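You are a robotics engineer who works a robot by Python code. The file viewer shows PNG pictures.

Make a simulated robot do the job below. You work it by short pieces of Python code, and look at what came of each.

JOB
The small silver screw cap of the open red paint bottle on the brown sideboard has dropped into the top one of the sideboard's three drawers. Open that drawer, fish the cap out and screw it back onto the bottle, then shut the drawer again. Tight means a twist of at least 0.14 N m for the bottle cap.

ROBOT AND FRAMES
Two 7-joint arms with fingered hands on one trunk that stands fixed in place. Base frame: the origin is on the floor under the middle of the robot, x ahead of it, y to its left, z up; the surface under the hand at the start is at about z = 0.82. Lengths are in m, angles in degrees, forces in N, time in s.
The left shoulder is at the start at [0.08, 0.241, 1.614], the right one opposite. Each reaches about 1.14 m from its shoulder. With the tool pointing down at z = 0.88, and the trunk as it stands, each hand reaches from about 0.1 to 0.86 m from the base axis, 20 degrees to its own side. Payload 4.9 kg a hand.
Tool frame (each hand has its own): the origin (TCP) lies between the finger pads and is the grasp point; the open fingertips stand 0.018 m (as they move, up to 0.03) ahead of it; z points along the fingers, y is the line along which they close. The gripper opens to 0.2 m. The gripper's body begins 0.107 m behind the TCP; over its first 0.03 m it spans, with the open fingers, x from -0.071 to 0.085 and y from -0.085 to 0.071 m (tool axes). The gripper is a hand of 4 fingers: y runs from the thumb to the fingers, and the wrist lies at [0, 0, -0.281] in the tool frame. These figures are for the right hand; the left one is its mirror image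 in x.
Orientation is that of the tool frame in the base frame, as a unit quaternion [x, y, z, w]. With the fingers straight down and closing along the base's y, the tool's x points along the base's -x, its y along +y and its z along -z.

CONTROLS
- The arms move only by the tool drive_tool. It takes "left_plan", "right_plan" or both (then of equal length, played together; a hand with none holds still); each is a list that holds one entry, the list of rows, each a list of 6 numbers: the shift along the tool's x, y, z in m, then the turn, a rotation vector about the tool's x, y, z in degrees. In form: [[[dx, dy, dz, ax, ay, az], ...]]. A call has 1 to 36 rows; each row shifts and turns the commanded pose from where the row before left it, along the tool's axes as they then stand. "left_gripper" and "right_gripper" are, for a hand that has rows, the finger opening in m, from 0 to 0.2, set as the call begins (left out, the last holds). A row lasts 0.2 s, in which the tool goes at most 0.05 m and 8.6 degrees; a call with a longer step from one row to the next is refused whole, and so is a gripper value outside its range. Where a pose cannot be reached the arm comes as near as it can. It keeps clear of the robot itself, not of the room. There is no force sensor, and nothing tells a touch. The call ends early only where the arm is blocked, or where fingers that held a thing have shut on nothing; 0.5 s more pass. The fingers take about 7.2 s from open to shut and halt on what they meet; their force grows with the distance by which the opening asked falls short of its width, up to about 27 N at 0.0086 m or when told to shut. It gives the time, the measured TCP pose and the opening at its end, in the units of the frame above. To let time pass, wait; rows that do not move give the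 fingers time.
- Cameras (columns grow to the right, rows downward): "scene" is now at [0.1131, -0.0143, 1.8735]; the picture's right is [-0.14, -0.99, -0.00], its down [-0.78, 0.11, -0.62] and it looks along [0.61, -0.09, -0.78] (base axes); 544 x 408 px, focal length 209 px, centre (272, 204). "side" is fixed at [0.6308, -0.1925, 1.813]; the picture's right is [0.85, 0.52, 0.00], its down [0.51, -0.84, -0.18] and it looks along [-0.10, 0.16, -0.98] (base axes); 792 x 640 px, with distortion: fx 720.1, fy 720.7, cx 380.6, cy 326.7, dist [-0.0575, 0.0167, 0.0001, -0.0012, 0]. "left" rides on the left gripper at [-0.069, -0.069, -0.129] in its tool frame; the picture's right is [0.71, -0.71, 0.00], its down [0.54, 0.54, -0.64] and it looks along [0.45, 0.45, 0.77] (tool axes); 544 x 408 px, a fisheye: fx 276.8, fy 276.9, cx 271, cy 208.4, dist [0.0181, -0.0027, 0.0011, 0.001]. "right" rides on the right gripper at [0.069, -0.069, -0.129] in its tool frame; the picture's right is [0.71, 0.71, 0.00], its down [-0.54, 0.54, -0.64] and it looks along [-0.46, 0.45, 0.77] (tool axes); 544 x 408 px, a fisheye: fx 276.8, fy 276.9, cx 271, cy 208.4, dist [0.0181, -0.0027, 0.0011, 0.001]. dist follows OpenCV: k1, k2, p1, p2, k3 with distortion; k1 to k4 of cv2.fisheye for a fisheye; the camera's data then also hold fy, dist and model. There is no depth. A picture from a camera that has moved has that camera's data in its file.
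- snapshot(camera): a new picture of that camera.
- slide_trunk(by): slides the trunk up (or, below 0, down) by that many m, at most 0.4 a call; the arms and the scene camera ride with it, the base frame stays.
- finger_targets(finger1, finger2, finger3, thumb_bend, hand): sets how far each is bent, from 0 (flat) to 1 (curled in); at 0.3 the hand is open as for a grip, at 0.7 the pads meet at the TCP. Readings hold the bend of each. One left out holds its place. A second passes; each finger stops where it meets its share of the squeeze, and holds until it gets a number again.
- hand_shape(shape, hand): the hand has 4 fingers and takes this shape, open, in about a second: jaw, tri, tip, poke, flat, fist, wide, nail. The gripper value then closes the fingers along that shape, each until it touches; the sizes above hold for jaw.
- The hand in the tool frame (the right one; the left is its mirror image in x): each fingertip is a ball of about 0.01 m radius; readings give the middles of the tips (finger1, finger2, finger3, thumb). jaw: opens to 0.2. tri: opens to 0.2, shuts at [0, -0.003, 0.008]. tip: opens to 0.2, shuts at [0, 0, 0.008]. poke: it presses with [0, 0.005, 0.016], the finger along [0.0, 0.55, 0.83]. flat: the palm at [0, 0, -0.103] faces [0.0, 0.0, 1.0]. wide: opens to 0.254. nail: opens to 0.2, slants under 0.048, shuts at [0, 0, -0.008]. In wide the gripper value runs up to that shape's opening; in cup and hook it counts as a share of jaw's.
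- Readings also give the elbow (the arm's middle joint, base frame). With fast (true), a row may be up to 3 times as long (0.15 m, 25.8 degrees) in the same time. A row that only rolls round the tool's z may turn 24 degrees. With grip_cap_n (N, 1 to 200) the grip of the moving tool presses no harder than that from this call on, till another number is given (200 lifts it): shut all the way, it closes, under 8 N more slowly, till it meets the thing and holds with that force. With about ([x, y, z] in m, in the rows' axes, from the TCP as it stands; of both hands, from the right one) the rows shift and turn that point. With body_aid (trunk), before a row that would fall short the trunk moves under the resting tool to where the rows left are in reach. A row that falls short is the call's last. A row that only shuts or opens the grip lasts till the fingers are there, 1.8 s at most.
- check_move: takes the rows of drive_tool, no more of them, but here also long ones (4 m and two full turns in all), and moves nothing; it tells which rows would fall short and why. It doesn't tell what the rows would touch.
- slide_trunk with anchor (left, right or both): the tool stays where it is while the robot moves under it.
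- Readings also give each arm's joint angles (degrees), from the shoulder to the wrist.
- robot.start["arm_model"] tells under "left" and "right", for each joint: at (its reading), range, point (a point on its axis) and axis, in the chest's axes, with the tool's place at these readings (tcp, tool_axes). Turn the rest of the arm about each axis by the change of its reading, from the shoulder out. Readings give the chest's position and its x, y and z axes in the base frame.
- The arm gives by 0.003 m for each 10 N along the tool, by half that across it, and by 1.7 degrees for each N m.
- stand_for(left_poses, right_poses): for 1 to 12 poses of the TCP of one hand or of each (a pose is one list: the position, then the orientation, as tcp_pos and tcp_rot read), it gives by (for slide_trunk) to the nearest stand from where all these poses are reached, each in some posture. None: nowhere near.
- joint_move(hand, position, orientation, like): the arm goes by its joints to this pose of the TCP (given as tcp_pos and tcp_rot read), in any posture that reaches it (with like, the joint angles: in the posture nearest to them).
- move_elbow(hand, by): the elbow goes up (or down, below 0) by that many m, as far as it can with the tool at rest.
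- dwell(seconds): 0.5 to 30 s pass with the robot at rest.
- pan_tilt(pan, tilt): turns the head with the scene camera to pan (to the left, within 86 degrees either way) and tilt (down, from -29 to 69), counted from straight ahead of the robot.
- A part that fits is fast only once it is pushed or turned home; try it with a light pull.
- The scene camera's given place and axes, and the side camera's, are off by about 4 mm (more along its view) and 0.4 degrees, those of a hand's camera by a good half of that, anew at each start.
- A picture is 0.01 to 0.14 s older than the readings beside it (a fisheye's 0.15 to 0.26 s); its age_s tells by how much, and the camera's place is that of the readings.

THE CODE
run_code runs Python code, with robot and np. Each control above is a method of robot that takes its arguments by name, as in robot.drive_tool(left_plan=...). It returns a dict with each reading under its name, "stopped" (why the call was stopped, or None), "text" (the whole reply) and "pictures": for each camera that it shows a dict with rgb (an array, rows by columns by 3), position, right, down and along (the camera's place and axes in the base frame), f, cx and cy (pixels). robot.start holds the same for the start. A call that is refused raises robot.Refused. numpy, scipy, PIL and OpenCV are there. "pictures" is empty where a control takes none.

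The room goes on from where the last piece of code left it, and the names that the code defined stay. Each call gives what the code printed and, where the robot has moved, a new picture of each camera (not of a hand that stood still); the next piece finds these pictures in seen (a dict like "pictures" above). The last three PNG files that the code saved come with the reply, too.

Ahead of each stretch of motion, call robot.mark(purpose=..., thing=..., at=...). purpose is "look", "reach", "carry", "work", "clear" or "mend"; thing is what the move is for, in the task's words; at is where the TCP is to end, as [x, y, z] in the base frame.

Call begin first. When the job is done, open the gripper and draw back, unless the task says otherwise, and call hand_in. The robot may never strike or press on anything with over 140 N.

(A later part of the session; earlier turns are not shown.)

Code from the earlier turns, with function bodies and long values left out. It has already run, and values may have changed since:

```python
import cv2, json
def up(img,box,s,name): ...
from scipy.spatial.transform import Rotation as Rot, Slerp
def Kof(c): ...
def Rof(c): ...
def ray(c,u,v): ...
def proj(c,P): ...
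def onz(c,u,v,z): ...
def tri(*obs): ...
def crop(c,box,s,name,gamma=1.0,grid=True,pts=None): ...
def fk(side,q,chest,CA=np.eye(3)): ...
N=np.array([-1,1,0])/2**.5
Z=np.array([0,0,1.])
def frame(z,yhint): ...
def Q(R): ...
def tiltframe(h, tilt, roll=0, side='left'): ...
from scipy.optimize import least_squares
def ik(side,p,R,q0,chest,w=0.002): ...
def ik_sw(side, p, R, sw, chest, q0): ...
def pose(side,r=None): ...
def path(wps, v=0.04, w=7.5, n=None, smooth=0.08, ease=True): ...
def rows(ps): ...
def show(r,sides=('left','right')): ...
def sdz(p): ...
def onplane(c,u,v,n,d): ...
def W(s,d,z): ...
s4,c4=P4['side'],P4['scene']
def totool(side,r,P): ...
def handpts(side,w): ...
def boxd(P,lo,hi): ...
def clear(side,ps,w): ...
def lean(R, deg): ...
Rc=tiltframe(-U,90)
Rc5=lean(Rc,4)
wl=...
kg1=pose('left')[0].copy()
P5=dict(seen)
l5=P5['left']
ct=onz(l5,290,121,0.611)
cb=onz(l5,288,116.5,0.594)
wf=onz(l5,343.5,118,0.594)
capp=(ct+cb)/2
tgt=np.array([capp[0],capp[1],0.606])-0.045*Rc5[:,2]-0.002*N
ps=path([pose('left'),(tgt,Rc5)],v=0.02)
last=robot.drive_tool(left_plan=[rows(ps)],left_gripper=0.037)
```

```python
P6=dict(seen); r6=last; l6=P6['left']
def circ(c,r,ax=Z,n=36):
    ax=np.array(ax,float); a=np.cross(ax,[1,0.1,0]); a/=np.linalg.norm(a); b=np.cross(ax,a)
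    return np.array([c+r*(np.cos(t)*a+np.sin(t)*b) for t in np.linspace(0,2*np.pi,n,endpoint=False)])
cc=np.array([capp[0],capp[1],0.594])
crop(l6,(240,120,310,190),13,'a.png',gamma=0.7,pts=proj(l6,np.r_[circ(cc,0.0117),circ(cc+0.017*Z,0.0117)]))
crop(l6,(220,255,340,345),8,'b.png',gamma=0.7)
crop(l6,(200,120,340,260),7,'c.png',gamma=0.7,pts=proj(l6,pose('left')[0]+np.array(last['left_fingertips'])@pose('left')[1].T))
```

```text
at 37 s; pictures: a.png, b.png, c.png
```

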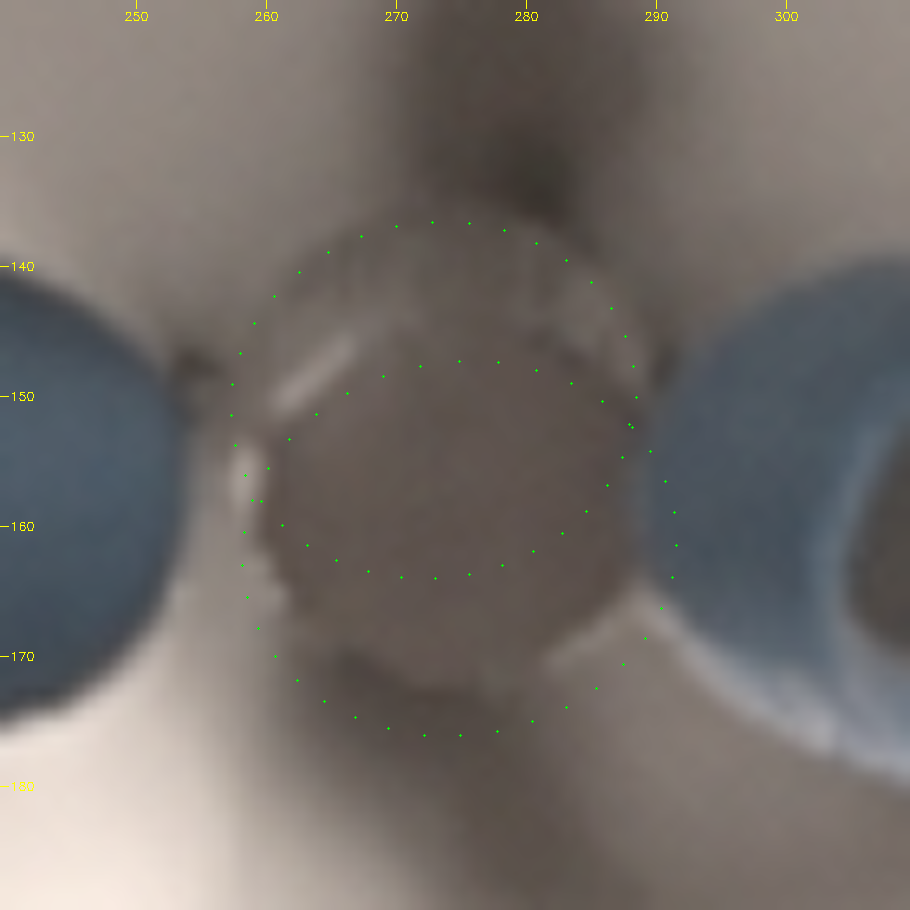

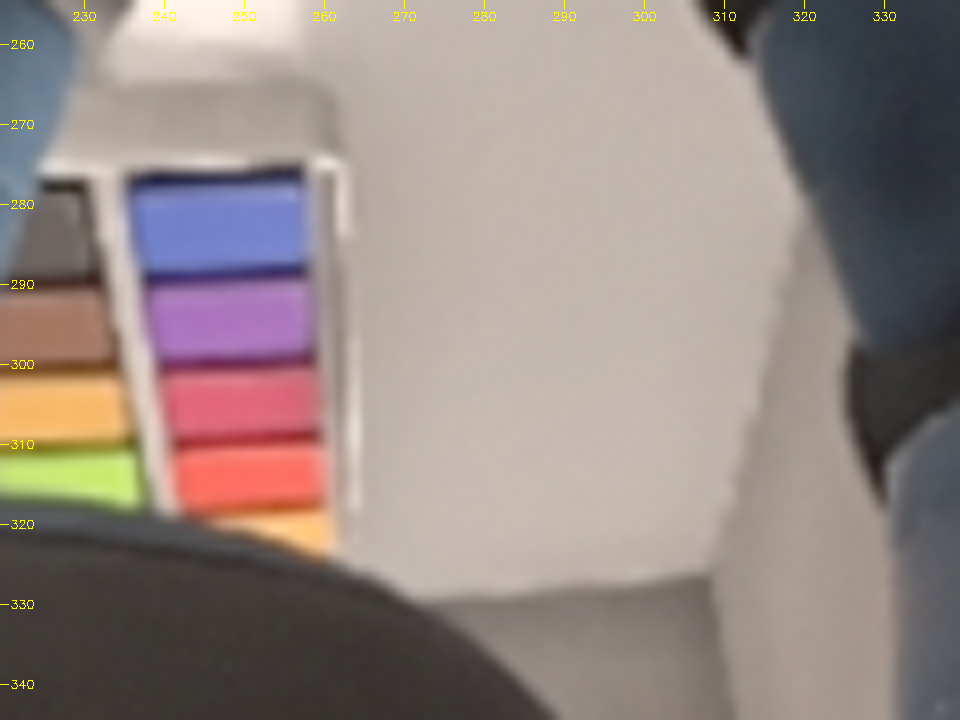

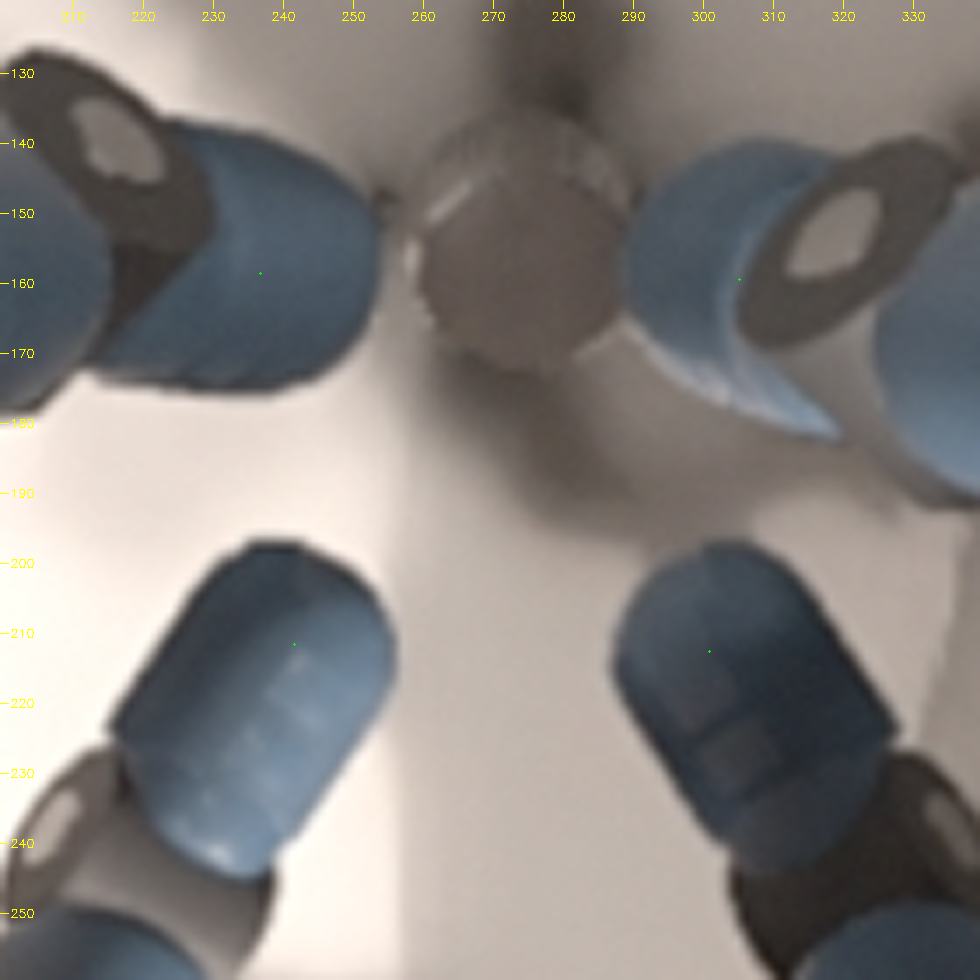

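```python
for nm,a,b in [('nearbottom',(288,105.5),(274,135.3)),('fartop',(291,132.3),(275,172.8)),('blue',(263,235.2),(247.3,283)),('corner',(314.3,288),(308.5,326.5)),('boxfoot',(272,218.8),(258,264.8))]:
    k=tri((l5,*a),(l6,*b)); print(nm,k[1],sdz(k[0]))
k=tri((s4,636,263),(l6,308.5,326.5)); print(k[1],sdz(k[0]))
k=tri((s4,568,329.3),(l6,247.3,283)); print(k[1],sdz(k[0]))
for z in (0.590,0.592,0.594):
    print(z,sdz(onz(l6,274,135.3,z)),sdz(onz(l5,288,105.5,z)),sdz(onz(l6,275,172.8,z+0.016)),sdz(onz(l5,291,132.3,z+0.016)))
```

```text
nearbottom [0.0002, 0.0002] [ 0.5117 -0.4114  0.5794]
fartop [0.0008, 0.0008] [ 0.5321 -0.4115  0.6027]
blue [0.0003, 0.0003] [ 0.6877 -0.4416  0.5917]
corner [0.0006, 0.0006] [ 0.8477 -0.3496  0.5795]
boxfoot [0.0, 0.0] [ 0.6686 -0.4281  0.5804]
[0.0012, 0.0012] [ 0.8308 -0.3546  0.5871]
[0.0012, 0.0012] [ 0.6751 -0.4424  0.6   ]
0.59 [ 0.5067 -0.4122  0.59  ] [ 0.508  -0.4129  0.59  ] [ 0.5297 -0.4126  0.606 ] [ 0.531  -0.4112  0.606 ]
0.592 [ 0.5058 -0.4123  0.592 ] [ 0.5073 -0.4132  0.592 ] [ 0.5284 -0.4128  0.608 ] [ 0.53   -0.4115  0.608 ]
0.594 [ 0.5049 -0.4125  0.594 ] [ 0.5066 -0.4135  0.594 ] [ 0.5271 -0.413   0.61  ] [ 0.5291 -0.4118  0.61  ]
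at 37 s; pictures: none, as the robot has not moved
```

```python
def blobc(c,uv,rad,tol=28):
    img=c['rgb'].astype(float); u,v=int(round(uv[0])),int(round(uv[1])); s=6
    sub=cv2.resize(img[v-rad:v+rad+1,u-rad:u+rad+1],None,fx=s,fy=s,interpolation=cv2.INTER_CUBIC)
    ref=img[v-1:v+2,u-1:u+2].mean((0,1)); m=(np.linalg.norm(sub-ref,axis=2)<max(tol,0.3*np.linalg.norm(ref))).astype(np.uint8)
    m=cv2.morphologyEx(m,cv2.MORPH_OPEN,np.ones((17,17),np.uint8))
    n,lab,st,cen=cv2.connectedComponentsWithStats(m); i=lab[rad*s+3,rad*s+3]
    return (cen[i]+.5)/s-.5+[u-rad,v-rad],st[i,2:4]/s
feat={'blue':[(568,329.3),(263,235.2),(247.3,283)],'purple':[(581.7,326),(263.3,247.5),(248.5,294.5)],'red':[(609,319.3),(264,269.5),(250.5,314)],'orange':[(600.5,340),(242.5,260),(226,305.5)],'lime':[(614.5,336.5),(244,270.5),None],'teal':[(641.5,330),(245.5,288.5),None]}
obs=[]
for k,L in feat.items():
    for nm,c,uv in zip(('s','l5','l6'),(s4,l5,l6),L):
        if uv: b,sz=blobc(c,uv,14); print(k,nm,uv,b,sz); obs.append((k,nm,b if np.linalg.norm(b-uv)<1.5 else np.array(uv)))
obs+=[('corner','s',(636.3,262.5)),('corner','l5',(314.3,288)),('corner','l6',(308.5,326.5)),('cap','s',(474.4,334.8)),('cap','l5',(289.3,118.9)),('cap','l6',(274.3,154.0))]
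def pert(c,x):
    d=dict(c); Rr=Rot.from_rotvec(x[3:]).as_matrix(); d['position']=np.array(c['position'])+x[:3]
    for k in ('right','down','along'): d[k]=Rr@np.array(c[k])
    return d
cams={'s':s4,'l5':l5,'l6':l6}; names=list(feat)+['corner','cap']
sig={'s':np.r_[.004,.004,.007,[np.radians(.4)]*3],'l5':np.r_[[.0015]*3,[np.radians(.35)]*3],'l6':np.r_[[.0015]*3,[np.radians(.35)]*3]}
X0=np.array([tri(*[(cams[n],*uv) for k,n,uv in obs if k==nm])[0] for nm in names])
def res(x):
    C={n:pert(cams[n],x[6*i:6*i+6]) for i,n in enumerate(cams)}; X=x[18:].reshape(-1,3)
    r=[(proj(C[n],X[names.index(k)])-uv)/0.4 for k,n,uv in obs]
    return np.r_[np.concatenate(r),np.concatenate([x[6*i:6*i+6]/sig[n] for i,n in enumerate(cams)]),(X[:6,2]-X[:6,2].mean())/0.0003,(X[7,2]-X[6,2]-0.0083)/0.001]
o=least_squares(res,np.r_[np.zeros(18),X0.ravel()],x_scale=0.001); cov=np.linalg.inv(o.jac.T@o.jac); sdv=np.sqrt(np.diag(cov))
print(o.cost); print(o.x[:18].reshape(3,6)*[1000,1000,1000,57.3,57.3,57.3])
for nm,X,e in zip(names,o.x[18:].reshape(-1,3),sdv[18:].reshape(-1,3)): print(nm,sdz(X),e)
```

```text
blue s (568, 329.3) [568.4016 328.2116] [13.1667 16.3333]
blue l5 (263, 235.2) [262.7226 235.1671] [19.6667 10.8333]
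blue l6 (247.3, 283) [247.2102 282.9615] [23.3333 10.3333]
purple s (581.7, 326) [582.1184 325.0192] [13.3333 16.1667]
purple l5 (263.3, 247.5) [263.5624 247.6453] [22.3333  9.6667]
purple l6 (248.5, 294.5) [249.1063 294.4261] [24.5     9.3333]
red s (609, 319.3) [609.4761 318.7069] [13.  15.5]
red l5 (264, 269.5) [263.9378 269.5308] [17.5     7.8333]
red l6 (250.5, 314) [250.6188 314.0664] [19.3333  8.1667]
orange s (600.5, 340) [600.9686 338.3695] [14.3333 18.1667]
orange l5 (242.5, 260) [242.6993 260.1434] [20.5     8.8333]
orange l6 (226, 305.5) [226.8945 305.8187] [18.6667  7.8333]
lime s (614.5, 336.5) [614.8057 335.3586] [13.5 18. ]
lime l5 (244, 270.5) [243.3628 270.4827] [20.3333  8.1667]
teal s (641.5, 330) [641.8295 329.2516] [12.5    15.3333]
teal l5 (245.5, 288.5) [245.8338 288.7768] [16.      7.8333]
12.351984835076372
[[ 0.7198  0.4906  1.6983  0.1389 -0.0404 -0.0478]
 [ 0.3316  0.2076 -0.9703 -0.024   0.0372  0.0433]
 [-0.4328 -0.2766  0.8923  0.0606 -0.085  -0.0341]]
blue [ 0.6807 -0.4414  0.5979] [0.0022 0.0022 0.003 ]
purple [ 0.7057 -0.4409  0.5978] [0.0023 0.0023 0.003 ]
red [ 0.7558 -0.4416  0.5979] [0.0026 0.0026 0.003 ]
orange [ 0.7303 -0.4719  0.5979] [0.0026 0.0023 0.003 ]
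lime [ 0.7561 -0.4723  0.5979] [0.0027 0.0025 0.003 ]
teal [ 0.8059 -0.4724  0.5979] [0.0029 0.0027 0.003 ]
corner [ 0.8371 -0.3523  0.5857] [0.0028 0.0035 0.0035]
cap [ 0.5207 -0.4121  0.5943] [0.0015 0.0016 0.0037]
at 37 s; pictures: none, as the robot has not moved
```

```python
Rc3=lean(Rc,3)
tgt=W(0.5203,-0.4125,0.602)-0.008*Rc3[:,2]
robot.mark(purpose='reach',thing='silver screw cap',at=tgt.tolist())
ps=path([pose('left'),(tgt,Rc3)],n=6)
last=robot.drive_tool(left_plan=[rows(ps)]); show(last,['left']); print(sdz(pose('left')[0]),sdz(tgt))
l7=robot.snapshot(camera='left')['pictures']['left']; r7=last
cc=W(0.5205,-0.412,0.586)
crop(l7,(215,130,330,245),9,'a.png',gamma=0.6,pts=proj(l7,np.r_[circ(cc,0.0118),circ(cc+0.016*Z,0.0118)]))
```

```text
t 39.1 stopped None chest [0.0052, -0.0033, 1.288]
left [0.6586, 0.0758, 0.6112] [0.706, 0.707, -0.001, -0.027] w 0.0368 
  q [27.7, 41.4, -80.9, 76.2, 41.0, -88.4, 46.5] elbow [0.3632, 0.3424, 0.9573] 
  tips [[-0.028, -0.0006, 0.0086], [0.0004, 0.0274, 0.0085], [0.0278, -0.0003, 0.0074], [-0.0001, -0.0281, 0.0081]] [0.63, 0.63, 0.63, 0.63]
[ 0.5193 -0.4121  0.6112] [ 0.5203 -0.4129  0.61  ]
at 39 s; pictures: scene, left, side, a.png
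```

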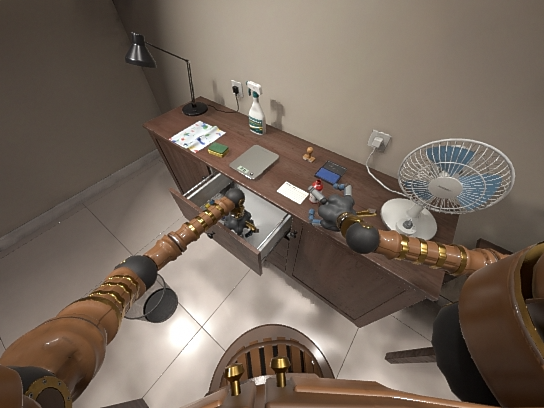

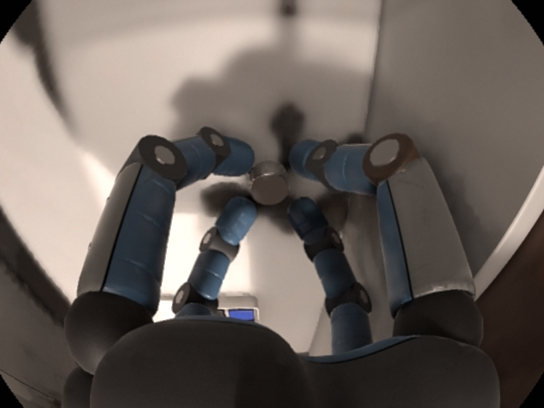

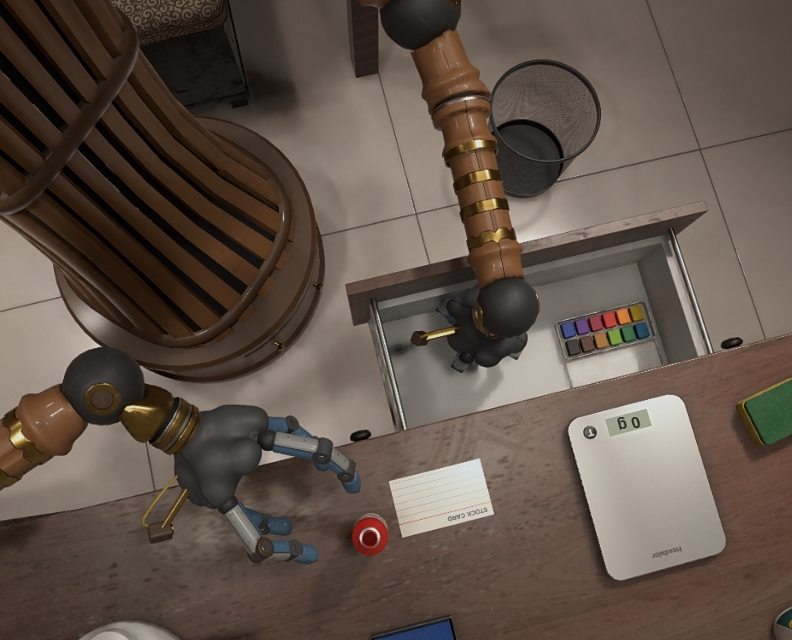

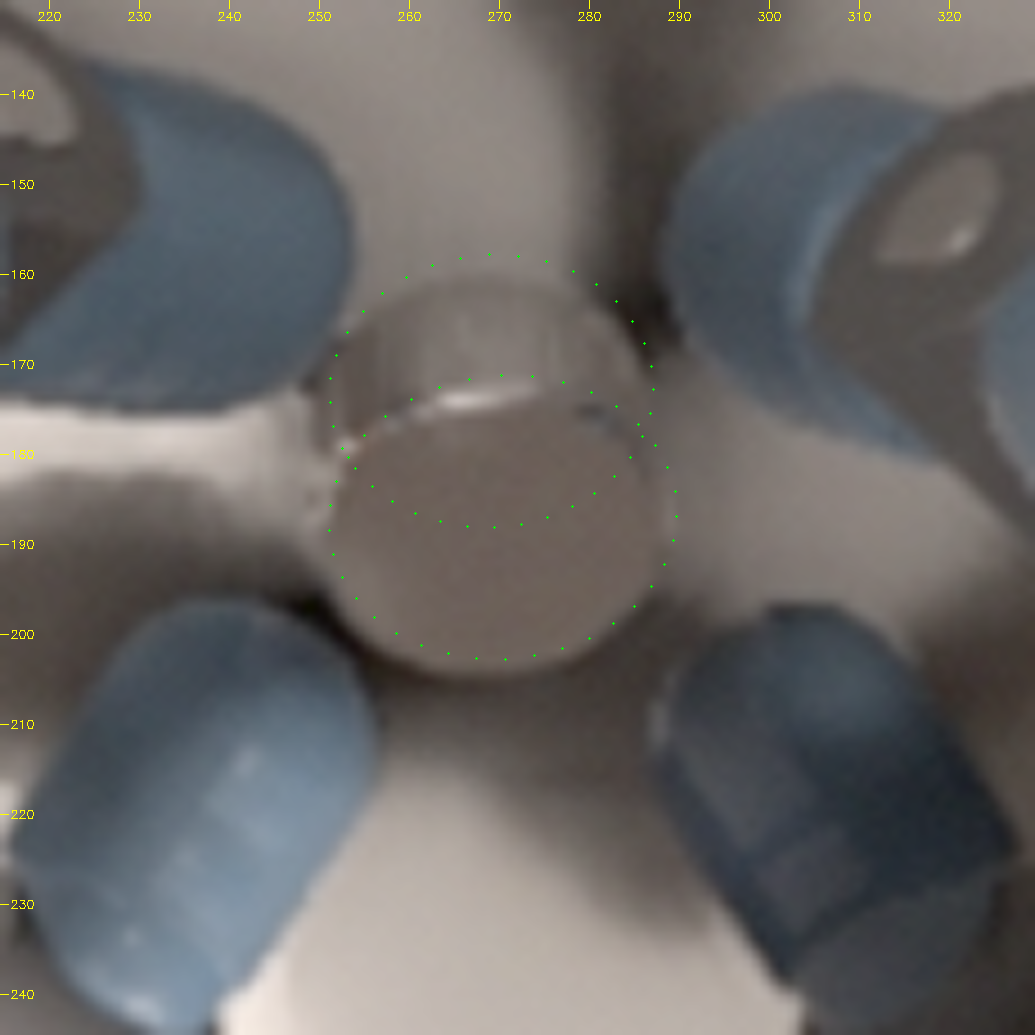

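```python
crop(l7,(205,280,345,370),7,'a.png',gamma=0.7)
b,sz=blobc(l7,(241,315),18); print(b,sz)
obs+=[('cap','l7',(268.2,182.4)),('blue','l7',b)]
cams={'s':s4,'l5':l5,'l6':l6,'l7':l7}; sig['l7']=sig['l6']
def res(x):
    C={n:pert(cams[n],x[6*i:6*i+6]) for i,n in enumerate(cams)}; X=x[24:].reshape(-1,3)
    r=[(proj(C[n],X[names.index(k)])-uv)/0.4 for k,n,uv in obs]
    return np.r_[np.concatenate(r),np.concatenate([x[6*i:6*i+6]/sig[n] for i,n in enumerate(cams)]),(X[:6,2]-X[:6,2].mean())/0.0003,(X[7,2]-X[6,2]-0.008)/0.001]
o=least_squares(res,np.r_[np.zeros(24),X0.ravel()],x_scale=0.001); cov=np.linalg.inv(o.jac.T@o.jac); sdv=np.sqrt(np.diag(cov))
print(o.cost); print(o.x[:24].reshape(4,6)*[1000,1000,1000,57.3,57.3,57.3])
for nm,X,e in zip(names,o.x[24:].reshape(-1,3),sdv[24:].reshape(-1,3)): print(nm,sdz(X),e)
C7=pert(l7,o.x[18:24]); capc=(o.x[-3:]-C7['position'])@Rof(C7); capw=l7['position']+Rof(l7)@capc
print('cap centre in tool',totool('left',r7,capw), 'dia',38.3/276.8*np.linalg.norm(capw+0.008*Z-l7['position']))
```

```text
[241.7149 314.4574] [25.  9.]
12.734148431351683
[[ 0.8037  0.5628  1.287   0.1371 -0.0623 -0.0101]
 [ 0.5294  0.1309 -0.8981 -0.0118 -0.029   0.0744]
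 [-0.1301 -0.366   1.0036  0.0758 -0.1592  0.0004]
 [-0.5124  0.156  -0.1645 -0.0028  0.1045 -0.1027]]
blue [ 0.6807 -0.4416  0.5985] [0.0021 0.002  0.0024]
purple [ 0.7056 -0.4412  0.5985] [0.0022 0.0021 0.0024]
red [ 0.7557 -0.4418  0.5986] [0.0024 0.0023 0.0024]
orange [ 0.7303 -0.4721  0.5986] [0.0024 0.0021 0.0024]
lime [ 0.756  -0.4724  0.5986] [0.0025 0.0022 0.0024]
teal [ 0.8058 -0.4725  0.5986] [0.0028 0.0025 0.0024]
corner [ 0.8369 -0.3526  0.5865] [0.0026 0.0032 0.0029]
cap [ 0.5209 -0.4125  0.5948] [0.0013 0.0015 0.0031]
cap centre in tool [0.0002 0.0027 0.016 ] dia 0.023289667286201465
at 39 s; pictures: a.png
```

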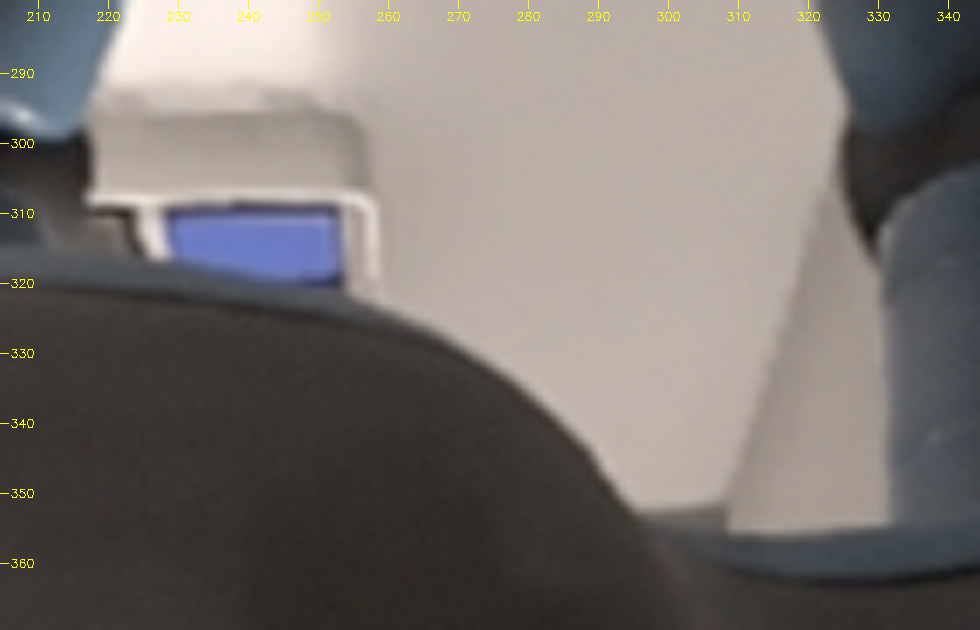

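```python
last=robot.drive_tool(left_plan=[[[0,0.0011,0.00225,0,0,0]]*2],left_gripper=0.032,grip_cap_n=10); show(last,['left'])
last=robot.drive_tool(left_plan=[[[0]*6]],left_gripper=0.0,grip_cap_n=10); show(last,['left']); print(sdz(pose('left')[0]))
l8=robot.snapshot(camera='left')['pictures']['left']; r8=last
crop(l8,(215,130,330,245),9,'a.png',gamma=0.6)
```

```text
t 40.0 stopped None chest [0.0052, -0.0032, 1.288]
left [0.6601, 0.0769, 0.6064] [0.707, 0.707, 0.0, -0.026] w 0.0325 
  q [27.4, 41.3, -80.8, 75.4, 40.9, -87.8, 46.2] elbow [0.366, 0.3414, 0.955] 
  tips [[-0.0195, 0.0004, 0.0051], [-0.0002, 0.0192, 0.0053], [0.0196, 0.0001, 0.005], [0.0008, -0.0215, 0.0059]] [0.67, 0.68, 0.67, 0.64]
t 41.2 stopped None chest [0.0043, -0.0029, 1.2873]
left [0.6609, 0.0765, 0.6079] [0.707, 0.707, 0.0, -0.023] w 0.0224 
  q [27.7, 41.2, -80.8, 75.8, 40.7, -87.7, 46.1] elbow [0.3627, 0.3432, 0.9547] 
  tips [[-0.0199, -0.0003, 0.0069], [0.0002, 0.0204, 0.0075], [0.0183, 0.0, 0.0064], [-0.0002, -0.0188, 0.0067]] [0.67, 0.67, 0.67, 0.66]
[ 0.5214 -0.4132  0.6079]
at 41 s; pictures: scene, left, side, a.png
```

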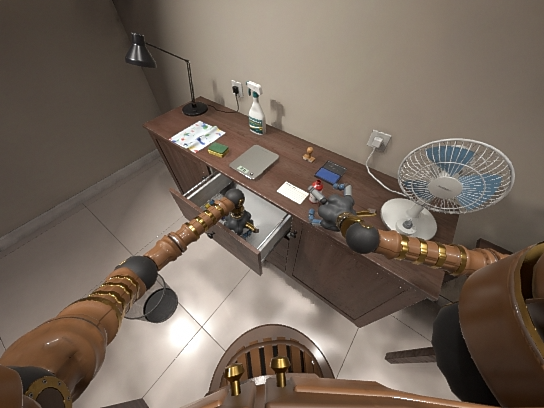

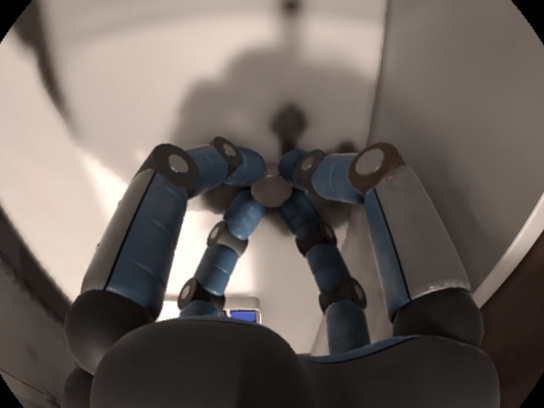

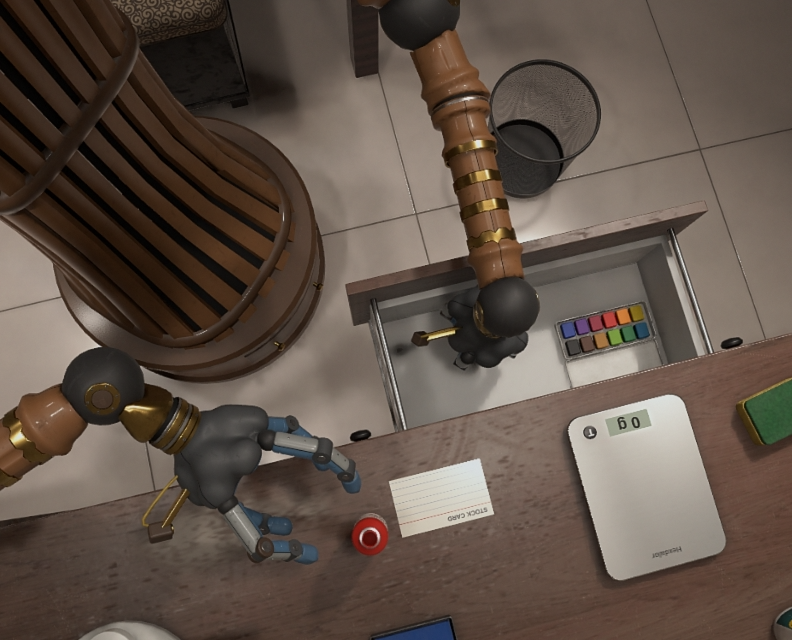

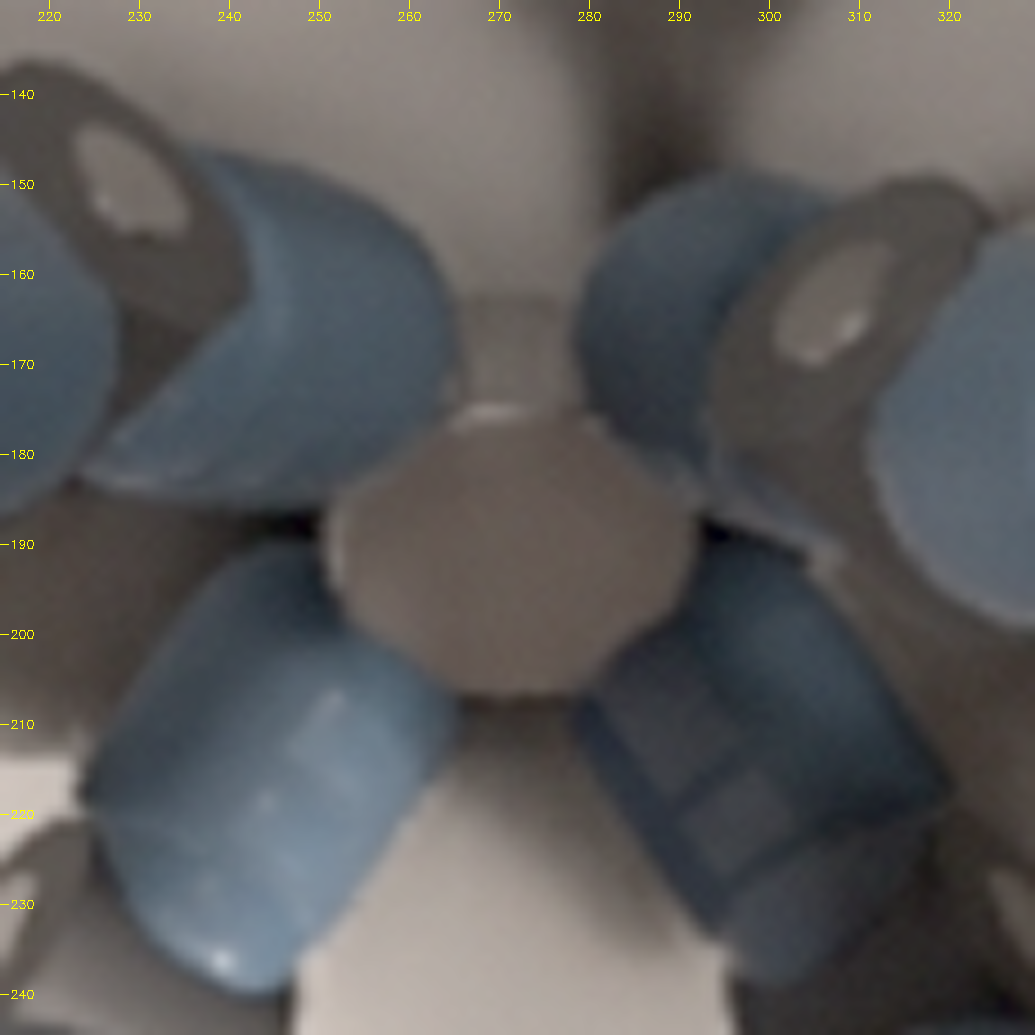

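```python
B=np.array([0.669,-0.274,0.9405])
robot.mark(purpose='carry',thing='silver screw cap',at=(B+0.005*Z).tolist())
p,R=pose('left')
ps=path([(p,R),(p+0.03*Z-0.005*N,R)],n=6)
last=robot.drive_tool(left_plan=[rows(ps)]); show(last,['left'])
l9=robot.snapshot(camera='left')['pictures']['left']; r9=last
crop(l9,(215,130,330,245),9,'a.png',gamma=0.6)
rr=robot.snapshot(camera='right')['pictures']['right']; rr9=rr
def bottlepts(B): return np.r_[circ(B,0.0092),circ(B-0.0157*Z,0.012),circ(B-0.0255*Z,0.0213),circ(B-0.1205*Z,0.0213)]
crop(rr,(180,85,350,185),7,'b.png',pts=proj(rr,bottlepts(B)))
```

```text
t 42.7 stopped None chest [0.0047, -0.0028, 1.2873]
left [0.6649, 0.0714, 0.638] [0.707, 0.707, 0.0, -0.024] w 0.0218 
  q [27.5, 42.8, -80.3, 78.5, 42.2, -90.7, 47.6] elbow [0.3734, 0.3503, 0.9657] 
  tips [[-0.0199, -0.0003, 0.0069], [0.0002, 0.0204, 0.0075], [0.0183, 0.0, 0.0064], [-0.0002, -0.0188, 0.0067]] [0.66, 0.66, 0.67, 0.66]
at 43 s; pictures: scene, left, side, a.png, b.png
```

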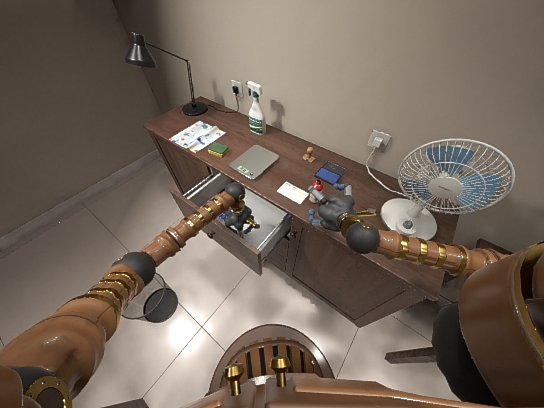

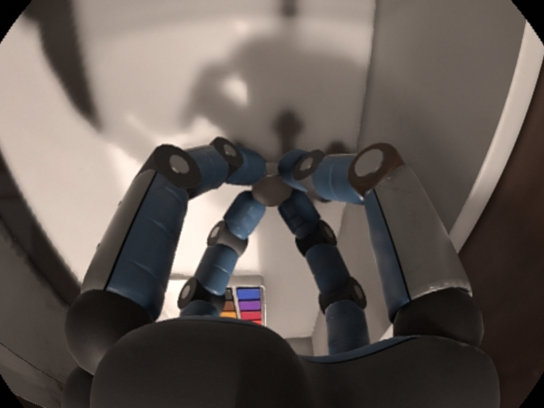

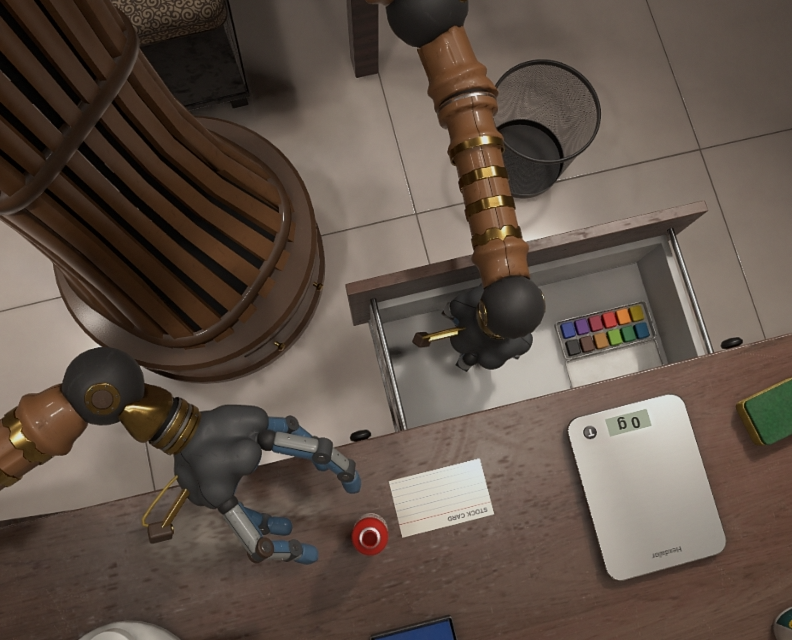

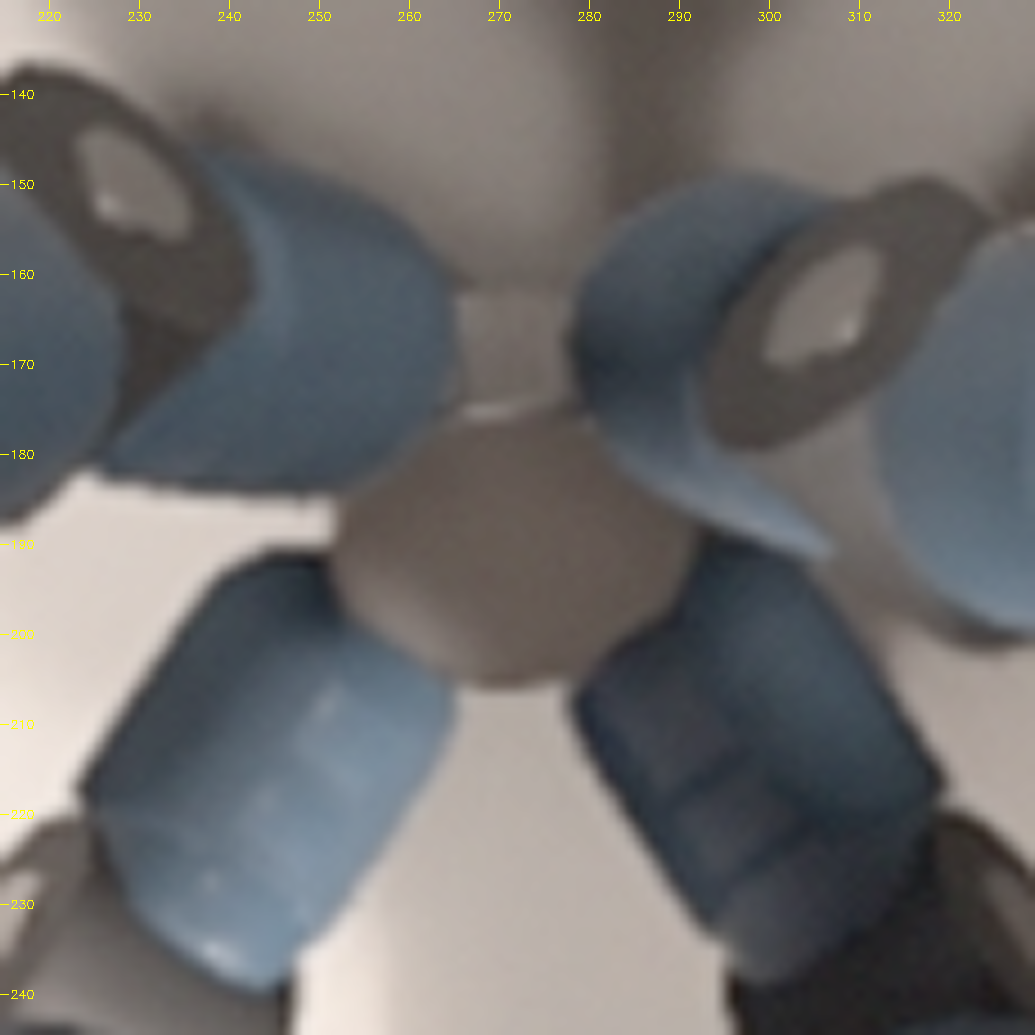

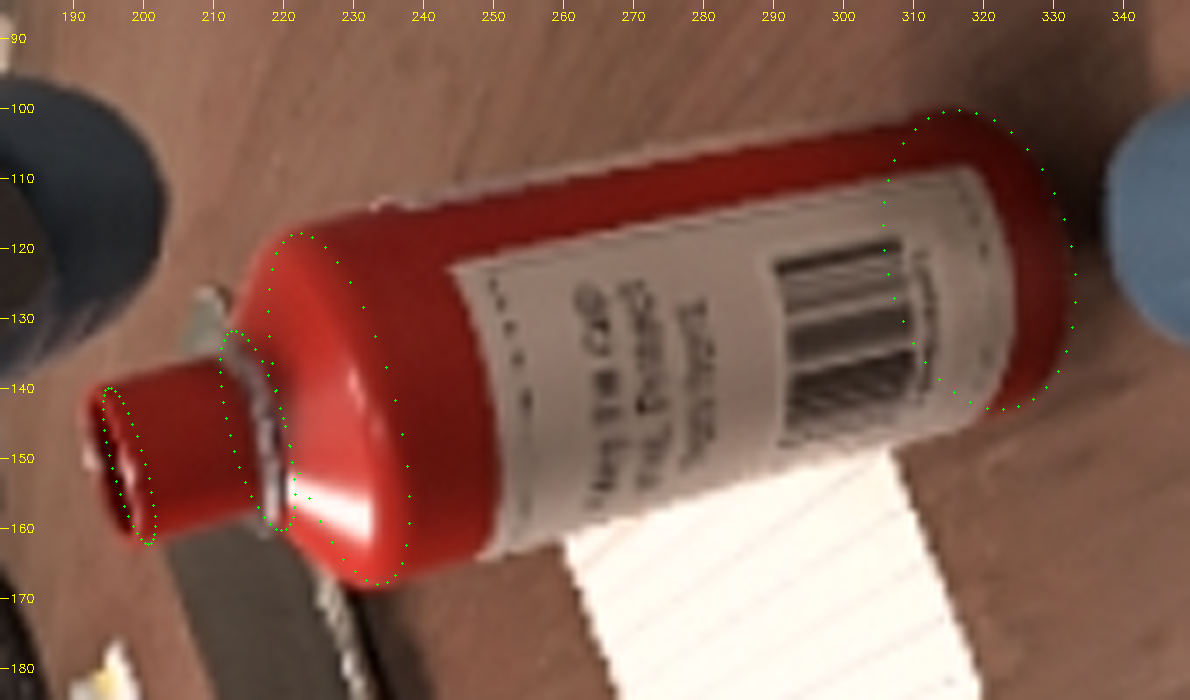

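```python
B=np.array([0.669,-0.274,0.9415])
def Rz(d): return Rot.from_euler('z',d,degrees=True).as_matrix()
Rp=lean(Rc,2.8)
Rh=tiltframe([1,0,0],12,90,'right'); ph=np.array([B[0],B[1],0.880])-0.008*Rh[:,2]
def carryL(psi):
    p,R=pose('left')
    return [(p,R),(W(0.52,-0.435,0.76),Rp),(W(0.515,-0.44,0.87),Rz(psi*0.25)@Rp),(np.array([0.672,-0.06,0.985]),Rz(psi*0.65)@Rp)]
pR,RR=pose('right')
wR=[(pR,RR),(ph+[-0.045,0,0.008],Rh),(ph,Rh)]
psR=path(wR,n=16,smooth=0.05); psL=path(carryL(90),n=16,smooth=0.05)
clear('left',psL,0.024); clear('right',psR,0.09)
print(robot.check_move(left_plan=[rows(psL)],right_plan=[rows(psR)])['text'])
for psi in (80,90,100):
    wl=carryL(psi)+[(np.array([B[0],B[1],0.985]),Rz(psi)@Rp),(np.array([B[0],B[1],0.948]),Rz(psi)@Rp)]+[(np.array([B[0],B[1],0.948]),Rz(psi-a)@Rp) for a in range(20,361,20)]
    print(psi,robot.check_move(left_plan=[rows(wl)])['text'][:500])
H,rad=handpts('right',0.065); WR=ph+H@Rh.T; HL,radL=handpts('left',0.02)
print(min((np.linalg.norm((np.array([B[0],B[1],0.944])+HL@(Rz(a)@Rp).T)[:,None]-WR[None],axis=2)-radL[:,None]-rad[None]).min() for a in range(0,360,5)))
```

```text
[ 0.521 -0.42   0.638] {'panel': 0.021, 'wall': 0.007, 'board': 0.065}
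[ 0.521 -0.421  0.649] {'panel': 0.023, 'wall': 0.009, 'board': 0.064}
[ 0.52  -0.424  0.671] {'panel': 0.026, 'wall': 0.012, 'board': 0.061}
[ 0.52  -0.428  0.702] {'panel': 0.029, 'wall': 0.021, 'board': 0.057}
[ 0.52  -0.431  0.732] {'panel': 0.033, 'wall': 0.035, 'board': 0.06}
[ 0.52  -0.434  0.762] {'panel': 0.041, 'wall': 0.05, 'board': 0.056}
[ 0.519 -0.436  0.79 ] {'panel': 0.051, 'wall': 0.067, 'board': 0.054}
[ 0.517 -0.438  0.819] {'panel': 0.063, 'wall': 0.087, 'board': 0.061}
[ 0.516 -0.439  0.846] {'panel': 0.079, 'wall': 0.11, 'board': 0.072}
[ 0.51  -0.444  0.871] {'panel': 0.098, 'wall': 0.134, 'board': 0.081}
[ 0.499 -0.455  0.891] {'panel': 0.119, 'wall': 0.156, 'board': 0.086}
[ 0.487 -0.467  0.91 ] {'panel': 0.14, 'wall': 0.178, 'board': 0.091}
[ 0.473 -0.479  0.928] {'panel': 0.162, 'wall': 0.2, 'board': 0.1}
[ 0.46  -0.492  0.946] {'panel': 0.184, 'wall': 0.222, 'board': 0.112}
[ 0.447 -0.504  0.965] {'panel': 0.206, 'wall': 0.244, 'board': 0.127}
[ 0.437 -0.513  0.979] {'panel': 0.223, 'wall': 0.261, 'board': 0.14}
[ 0.433 -0.518  0.985] {'panel': 0.231, 'wall': 0.269, 'board': 0.146}
[ 0.219 -0.611  0.923] {'panel': 0.22, 'wall': 0.253, 'board': 0.054}
[ 0.22  -0.612  0.921] {'panel': 0.22, 'wall': 0.252, 'board': 0.052}
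[ 0.221 -0.613  0.919] {'panel': 0.218, 'wall': 0.249, 'board': 0.05}
[ 0.224 -0.615  0.915] {'panel': 0.216, 'wall': 0.246, 'board': 0.046}
[ 0.226 -0.617  0.912] {'panel': 0.215, 'wall': 0.243, 'board': 0.042}
[ 0.229 -0.619  0.909] {'panel': 0.213, 'wall': 0.24, 'board': 0.038}
[ 0.231 -0.621  0.905] {'panel': 0.212, 'wall': 0.237, 'board': 0.034}
[ 0.233 -0.623  0.902] {'panel': 0.211, 'wall': 0.235, 'board': 0.03}
[ 0.236 -0.625  0.898] {'panel': 0.211, 'wall': 0.232, 'board': 0.026}
[ 0.238 -0.627  0.895] {'panel': 0.21, 'wall': 0.23, 'board': 0.02}
[ 0.241 -0.629  0.892] {'panel': 0.21, 'wall': 0.229, 'board': 0.015}
[ 0.246 -0.633  0.889] {'panel': 0.212, 'wall': 0.229, 'board': 0.012}
[ 0.252 -0.64   0.887] {'panel': 0.214, 'wall': 0.23, 'board': 0.009}
[ 0.259 -0.647  0.885] {'panel': 0.215, 'wall': 0.233, 'board': 0.008}
[ 0.266 -0.654  0.884] {'panel': 0.216, 'wall': 0.236, 'board': 0.006}
[ 0.271 -0.659  0.882] {'panel': 0.217, 'wall': 0.238, 'board': 0.005}
[ 0.274 -0.661  0.882] {'panel': 0.218, 'wall': 0.239, 'board': 0.004}
every row is in reach
left fingertips at the last pose, as now bent (base frame): [[0.688, -0.07, 0.976], [0.682, -0.043, 0.976], [0.655, -0.05, 0.977], [0.661, -0.076, 0.977]]
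right fingertips at the last pose, as now bent (base frame): [[0.659, -0.318, 0.834], [0.659, -0.226, 0.834], [0.677, -0.227, 0.923], [0.678, -0.318, 0.924]]
80 left hand would fall short: row 22, 23 (row 22: joint 7 at its end (1 is at the shoulder); short by 0.002 m and 15.0 degrees; another posture of the arm reaches the last pose; with body_aid the robot looks for a place from which the rows are in reach)
left fingertips at the last pose, as now bent (base frame): [[0.688, -0.278, 0.939], [0.672, -0.254, 0.939], [0.65, -0.271, 0.94], [0.665, -0.293, 0.94]]
90 left hand would fall short: row 22, 23 (row 22: joint 7 at its end (1 is at the shoulder); short by 0.0 m and 5.0 degrees; another posture of the arm reaches the last pose; with body_aid the robot looks for a place from which the rows are in reach)
left fingertips at the last pose, as now bent (base frame): [[0.688, -0.274, 0.939], [0.668, -0.254, 0.939], [0.649, -0.274, 0.94], [0.668, -0.293, 0.94]]
100 left hand would fall short: row 23 (row 23: joint 7 at its end (1 is at the shoulder); short by 0.001 m and 15.0 degrees; another posture of the arm reaches the last pose; with body_aid the robot looks for a place from which the rows are in reach)
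left fingertips at the last pose, as now bent (base frame): [[0.688, -0.271, 0.939], [0.665, -0.254, 0.939], [0.65, -0.277, 0.94], [0.672, -0.293, 0.94]]
0.0021574118225941036
at 43 s; pictures: scene, side
```

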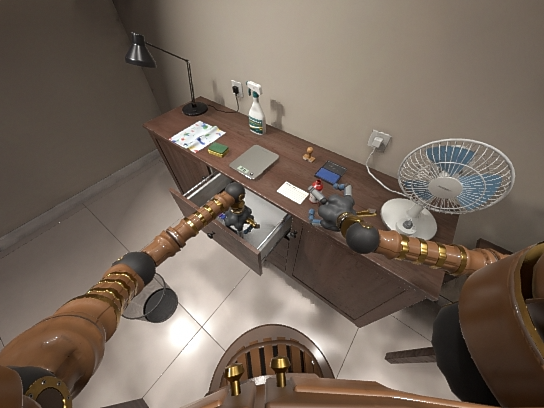

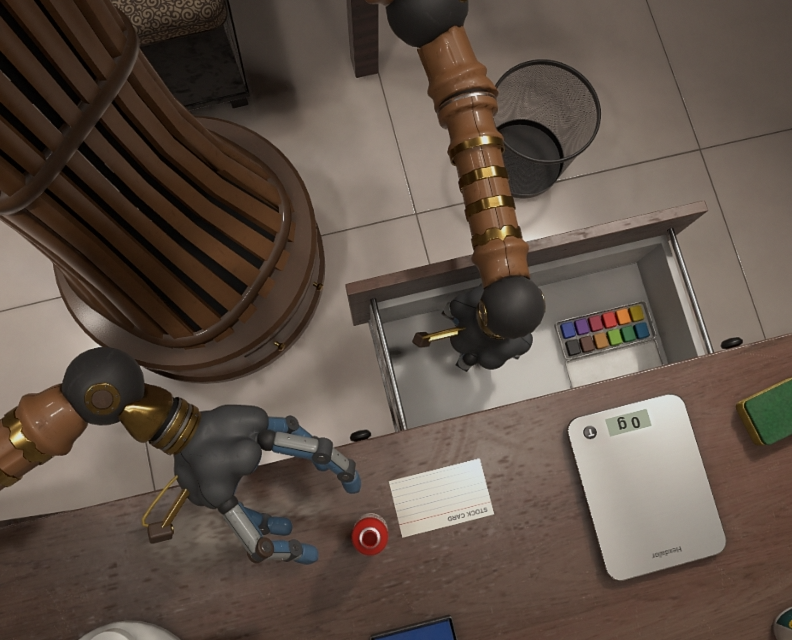

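```python
for t,h in ((12,0.880),(15,0.877),(17,0.875),(20,0.872),(24,0.868)):
    Rh=tiltframe([1,0,0],t,90,'right'); ph=np.array([B[0],B[1],h])-0.008*Rh[:,2]
    H,rad=handpts('right',0.065); WR=ph+H@Rh.T; H2,_=handpts('right',0.088)
    g=min((np.linalg.norm((np.array([B[0],B[1],0.946])+HL@(Rz(a)@Rp).T)[:,None]-WR[None],axis=2)-radL[:,None]-rad[None]).min() for a in range(0,360,5))
    print(t,h,round(g,4),round(((ph+H2@Rh.T)[:,2]-rad).min()-0.82,4))
```

```text
12 0.88 0.0036 0.0053
15 0.877 0.0048 0.006
17 0.875 0.0054 0.0065
20 0.872 0.0057 0.0049
24 0.868 0.0062 0.0029
at 43 s; pictures: none, as the robot has not moved
```

```python
Rh=tiltframe([1,0,0],17,90,'right'); ph=np.array([B[0],B[1],0.874])-0.008*Rh[:,2]
wR=[pose('right'),(ph+[-0.045,0,0.008],Rh),(ph,Rh)]
psR=path(wR,n=16,smooth=0.05); psL=path(carryL(90),n=16,smooth=0.05)
robot.mark(purpose='carry',thing='silver screw cap',at=(B+0.005*Z).tolist())
last=robot.drive_tool(left_plan=[rows(psL)],right_plan=[rows(psR)],right_gripper=0.088); show(last); print(ph)
rr=robot.snapshot(camera='right')['pictures']['right']; rr10=rr; r10=last
crop(rr,(130,90,390,270),4.5,'a.png',pts=proj(rr,bottlepts(B)))
s10=robot.snapshot(camera='side')['pictures']['side']
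crop(s10,(290,460,430,600),7,'b.png')
```

```text
t 46.4 stopped None chest [0.0052, -0.002, 1.2883]
left [0.6705, -0.0587, 0.9849] [0.272, 0.962, -0.012, -0.026] w 0.0221 
  q [15.6, 77.4, -78.6, 89.4, 80.0, -101.3, 130.4] elbow [0.5137, 0.3187, 1.1989] 
  tips [[-0.0197, -0.0013, 0.0066], [0.0002, 0.0204, 0.0075], [0.0183, 0.0, 0.0064], [-0.0002, -0.0188, 0.0067]] [0.66, 0.66, 0.67, 0.66]
right [0.6604, -0.2721, 0.8749] [-0.309, 0.743, -0.226, 0.549] w 0.0882 
  q [85.2, 57.4, -128.9, 128.3, -31.8, -57.0, -50.6] elbow [0.1412, -0.5988, 1.0253] 
  tips [[0.0536, 0.0001, 0.0088], [0.001, 0.0538, 0.0077], [-0.0537, -0.0003, 0.0078], [0.0006, -0.0531, 0.0081]] [0.52, 0.52, 0.52, 0.52]
[ 0.6613 -0.274   0.8763]
at 46 s; pictures: scene, right, left, side, a.png, b.png
```

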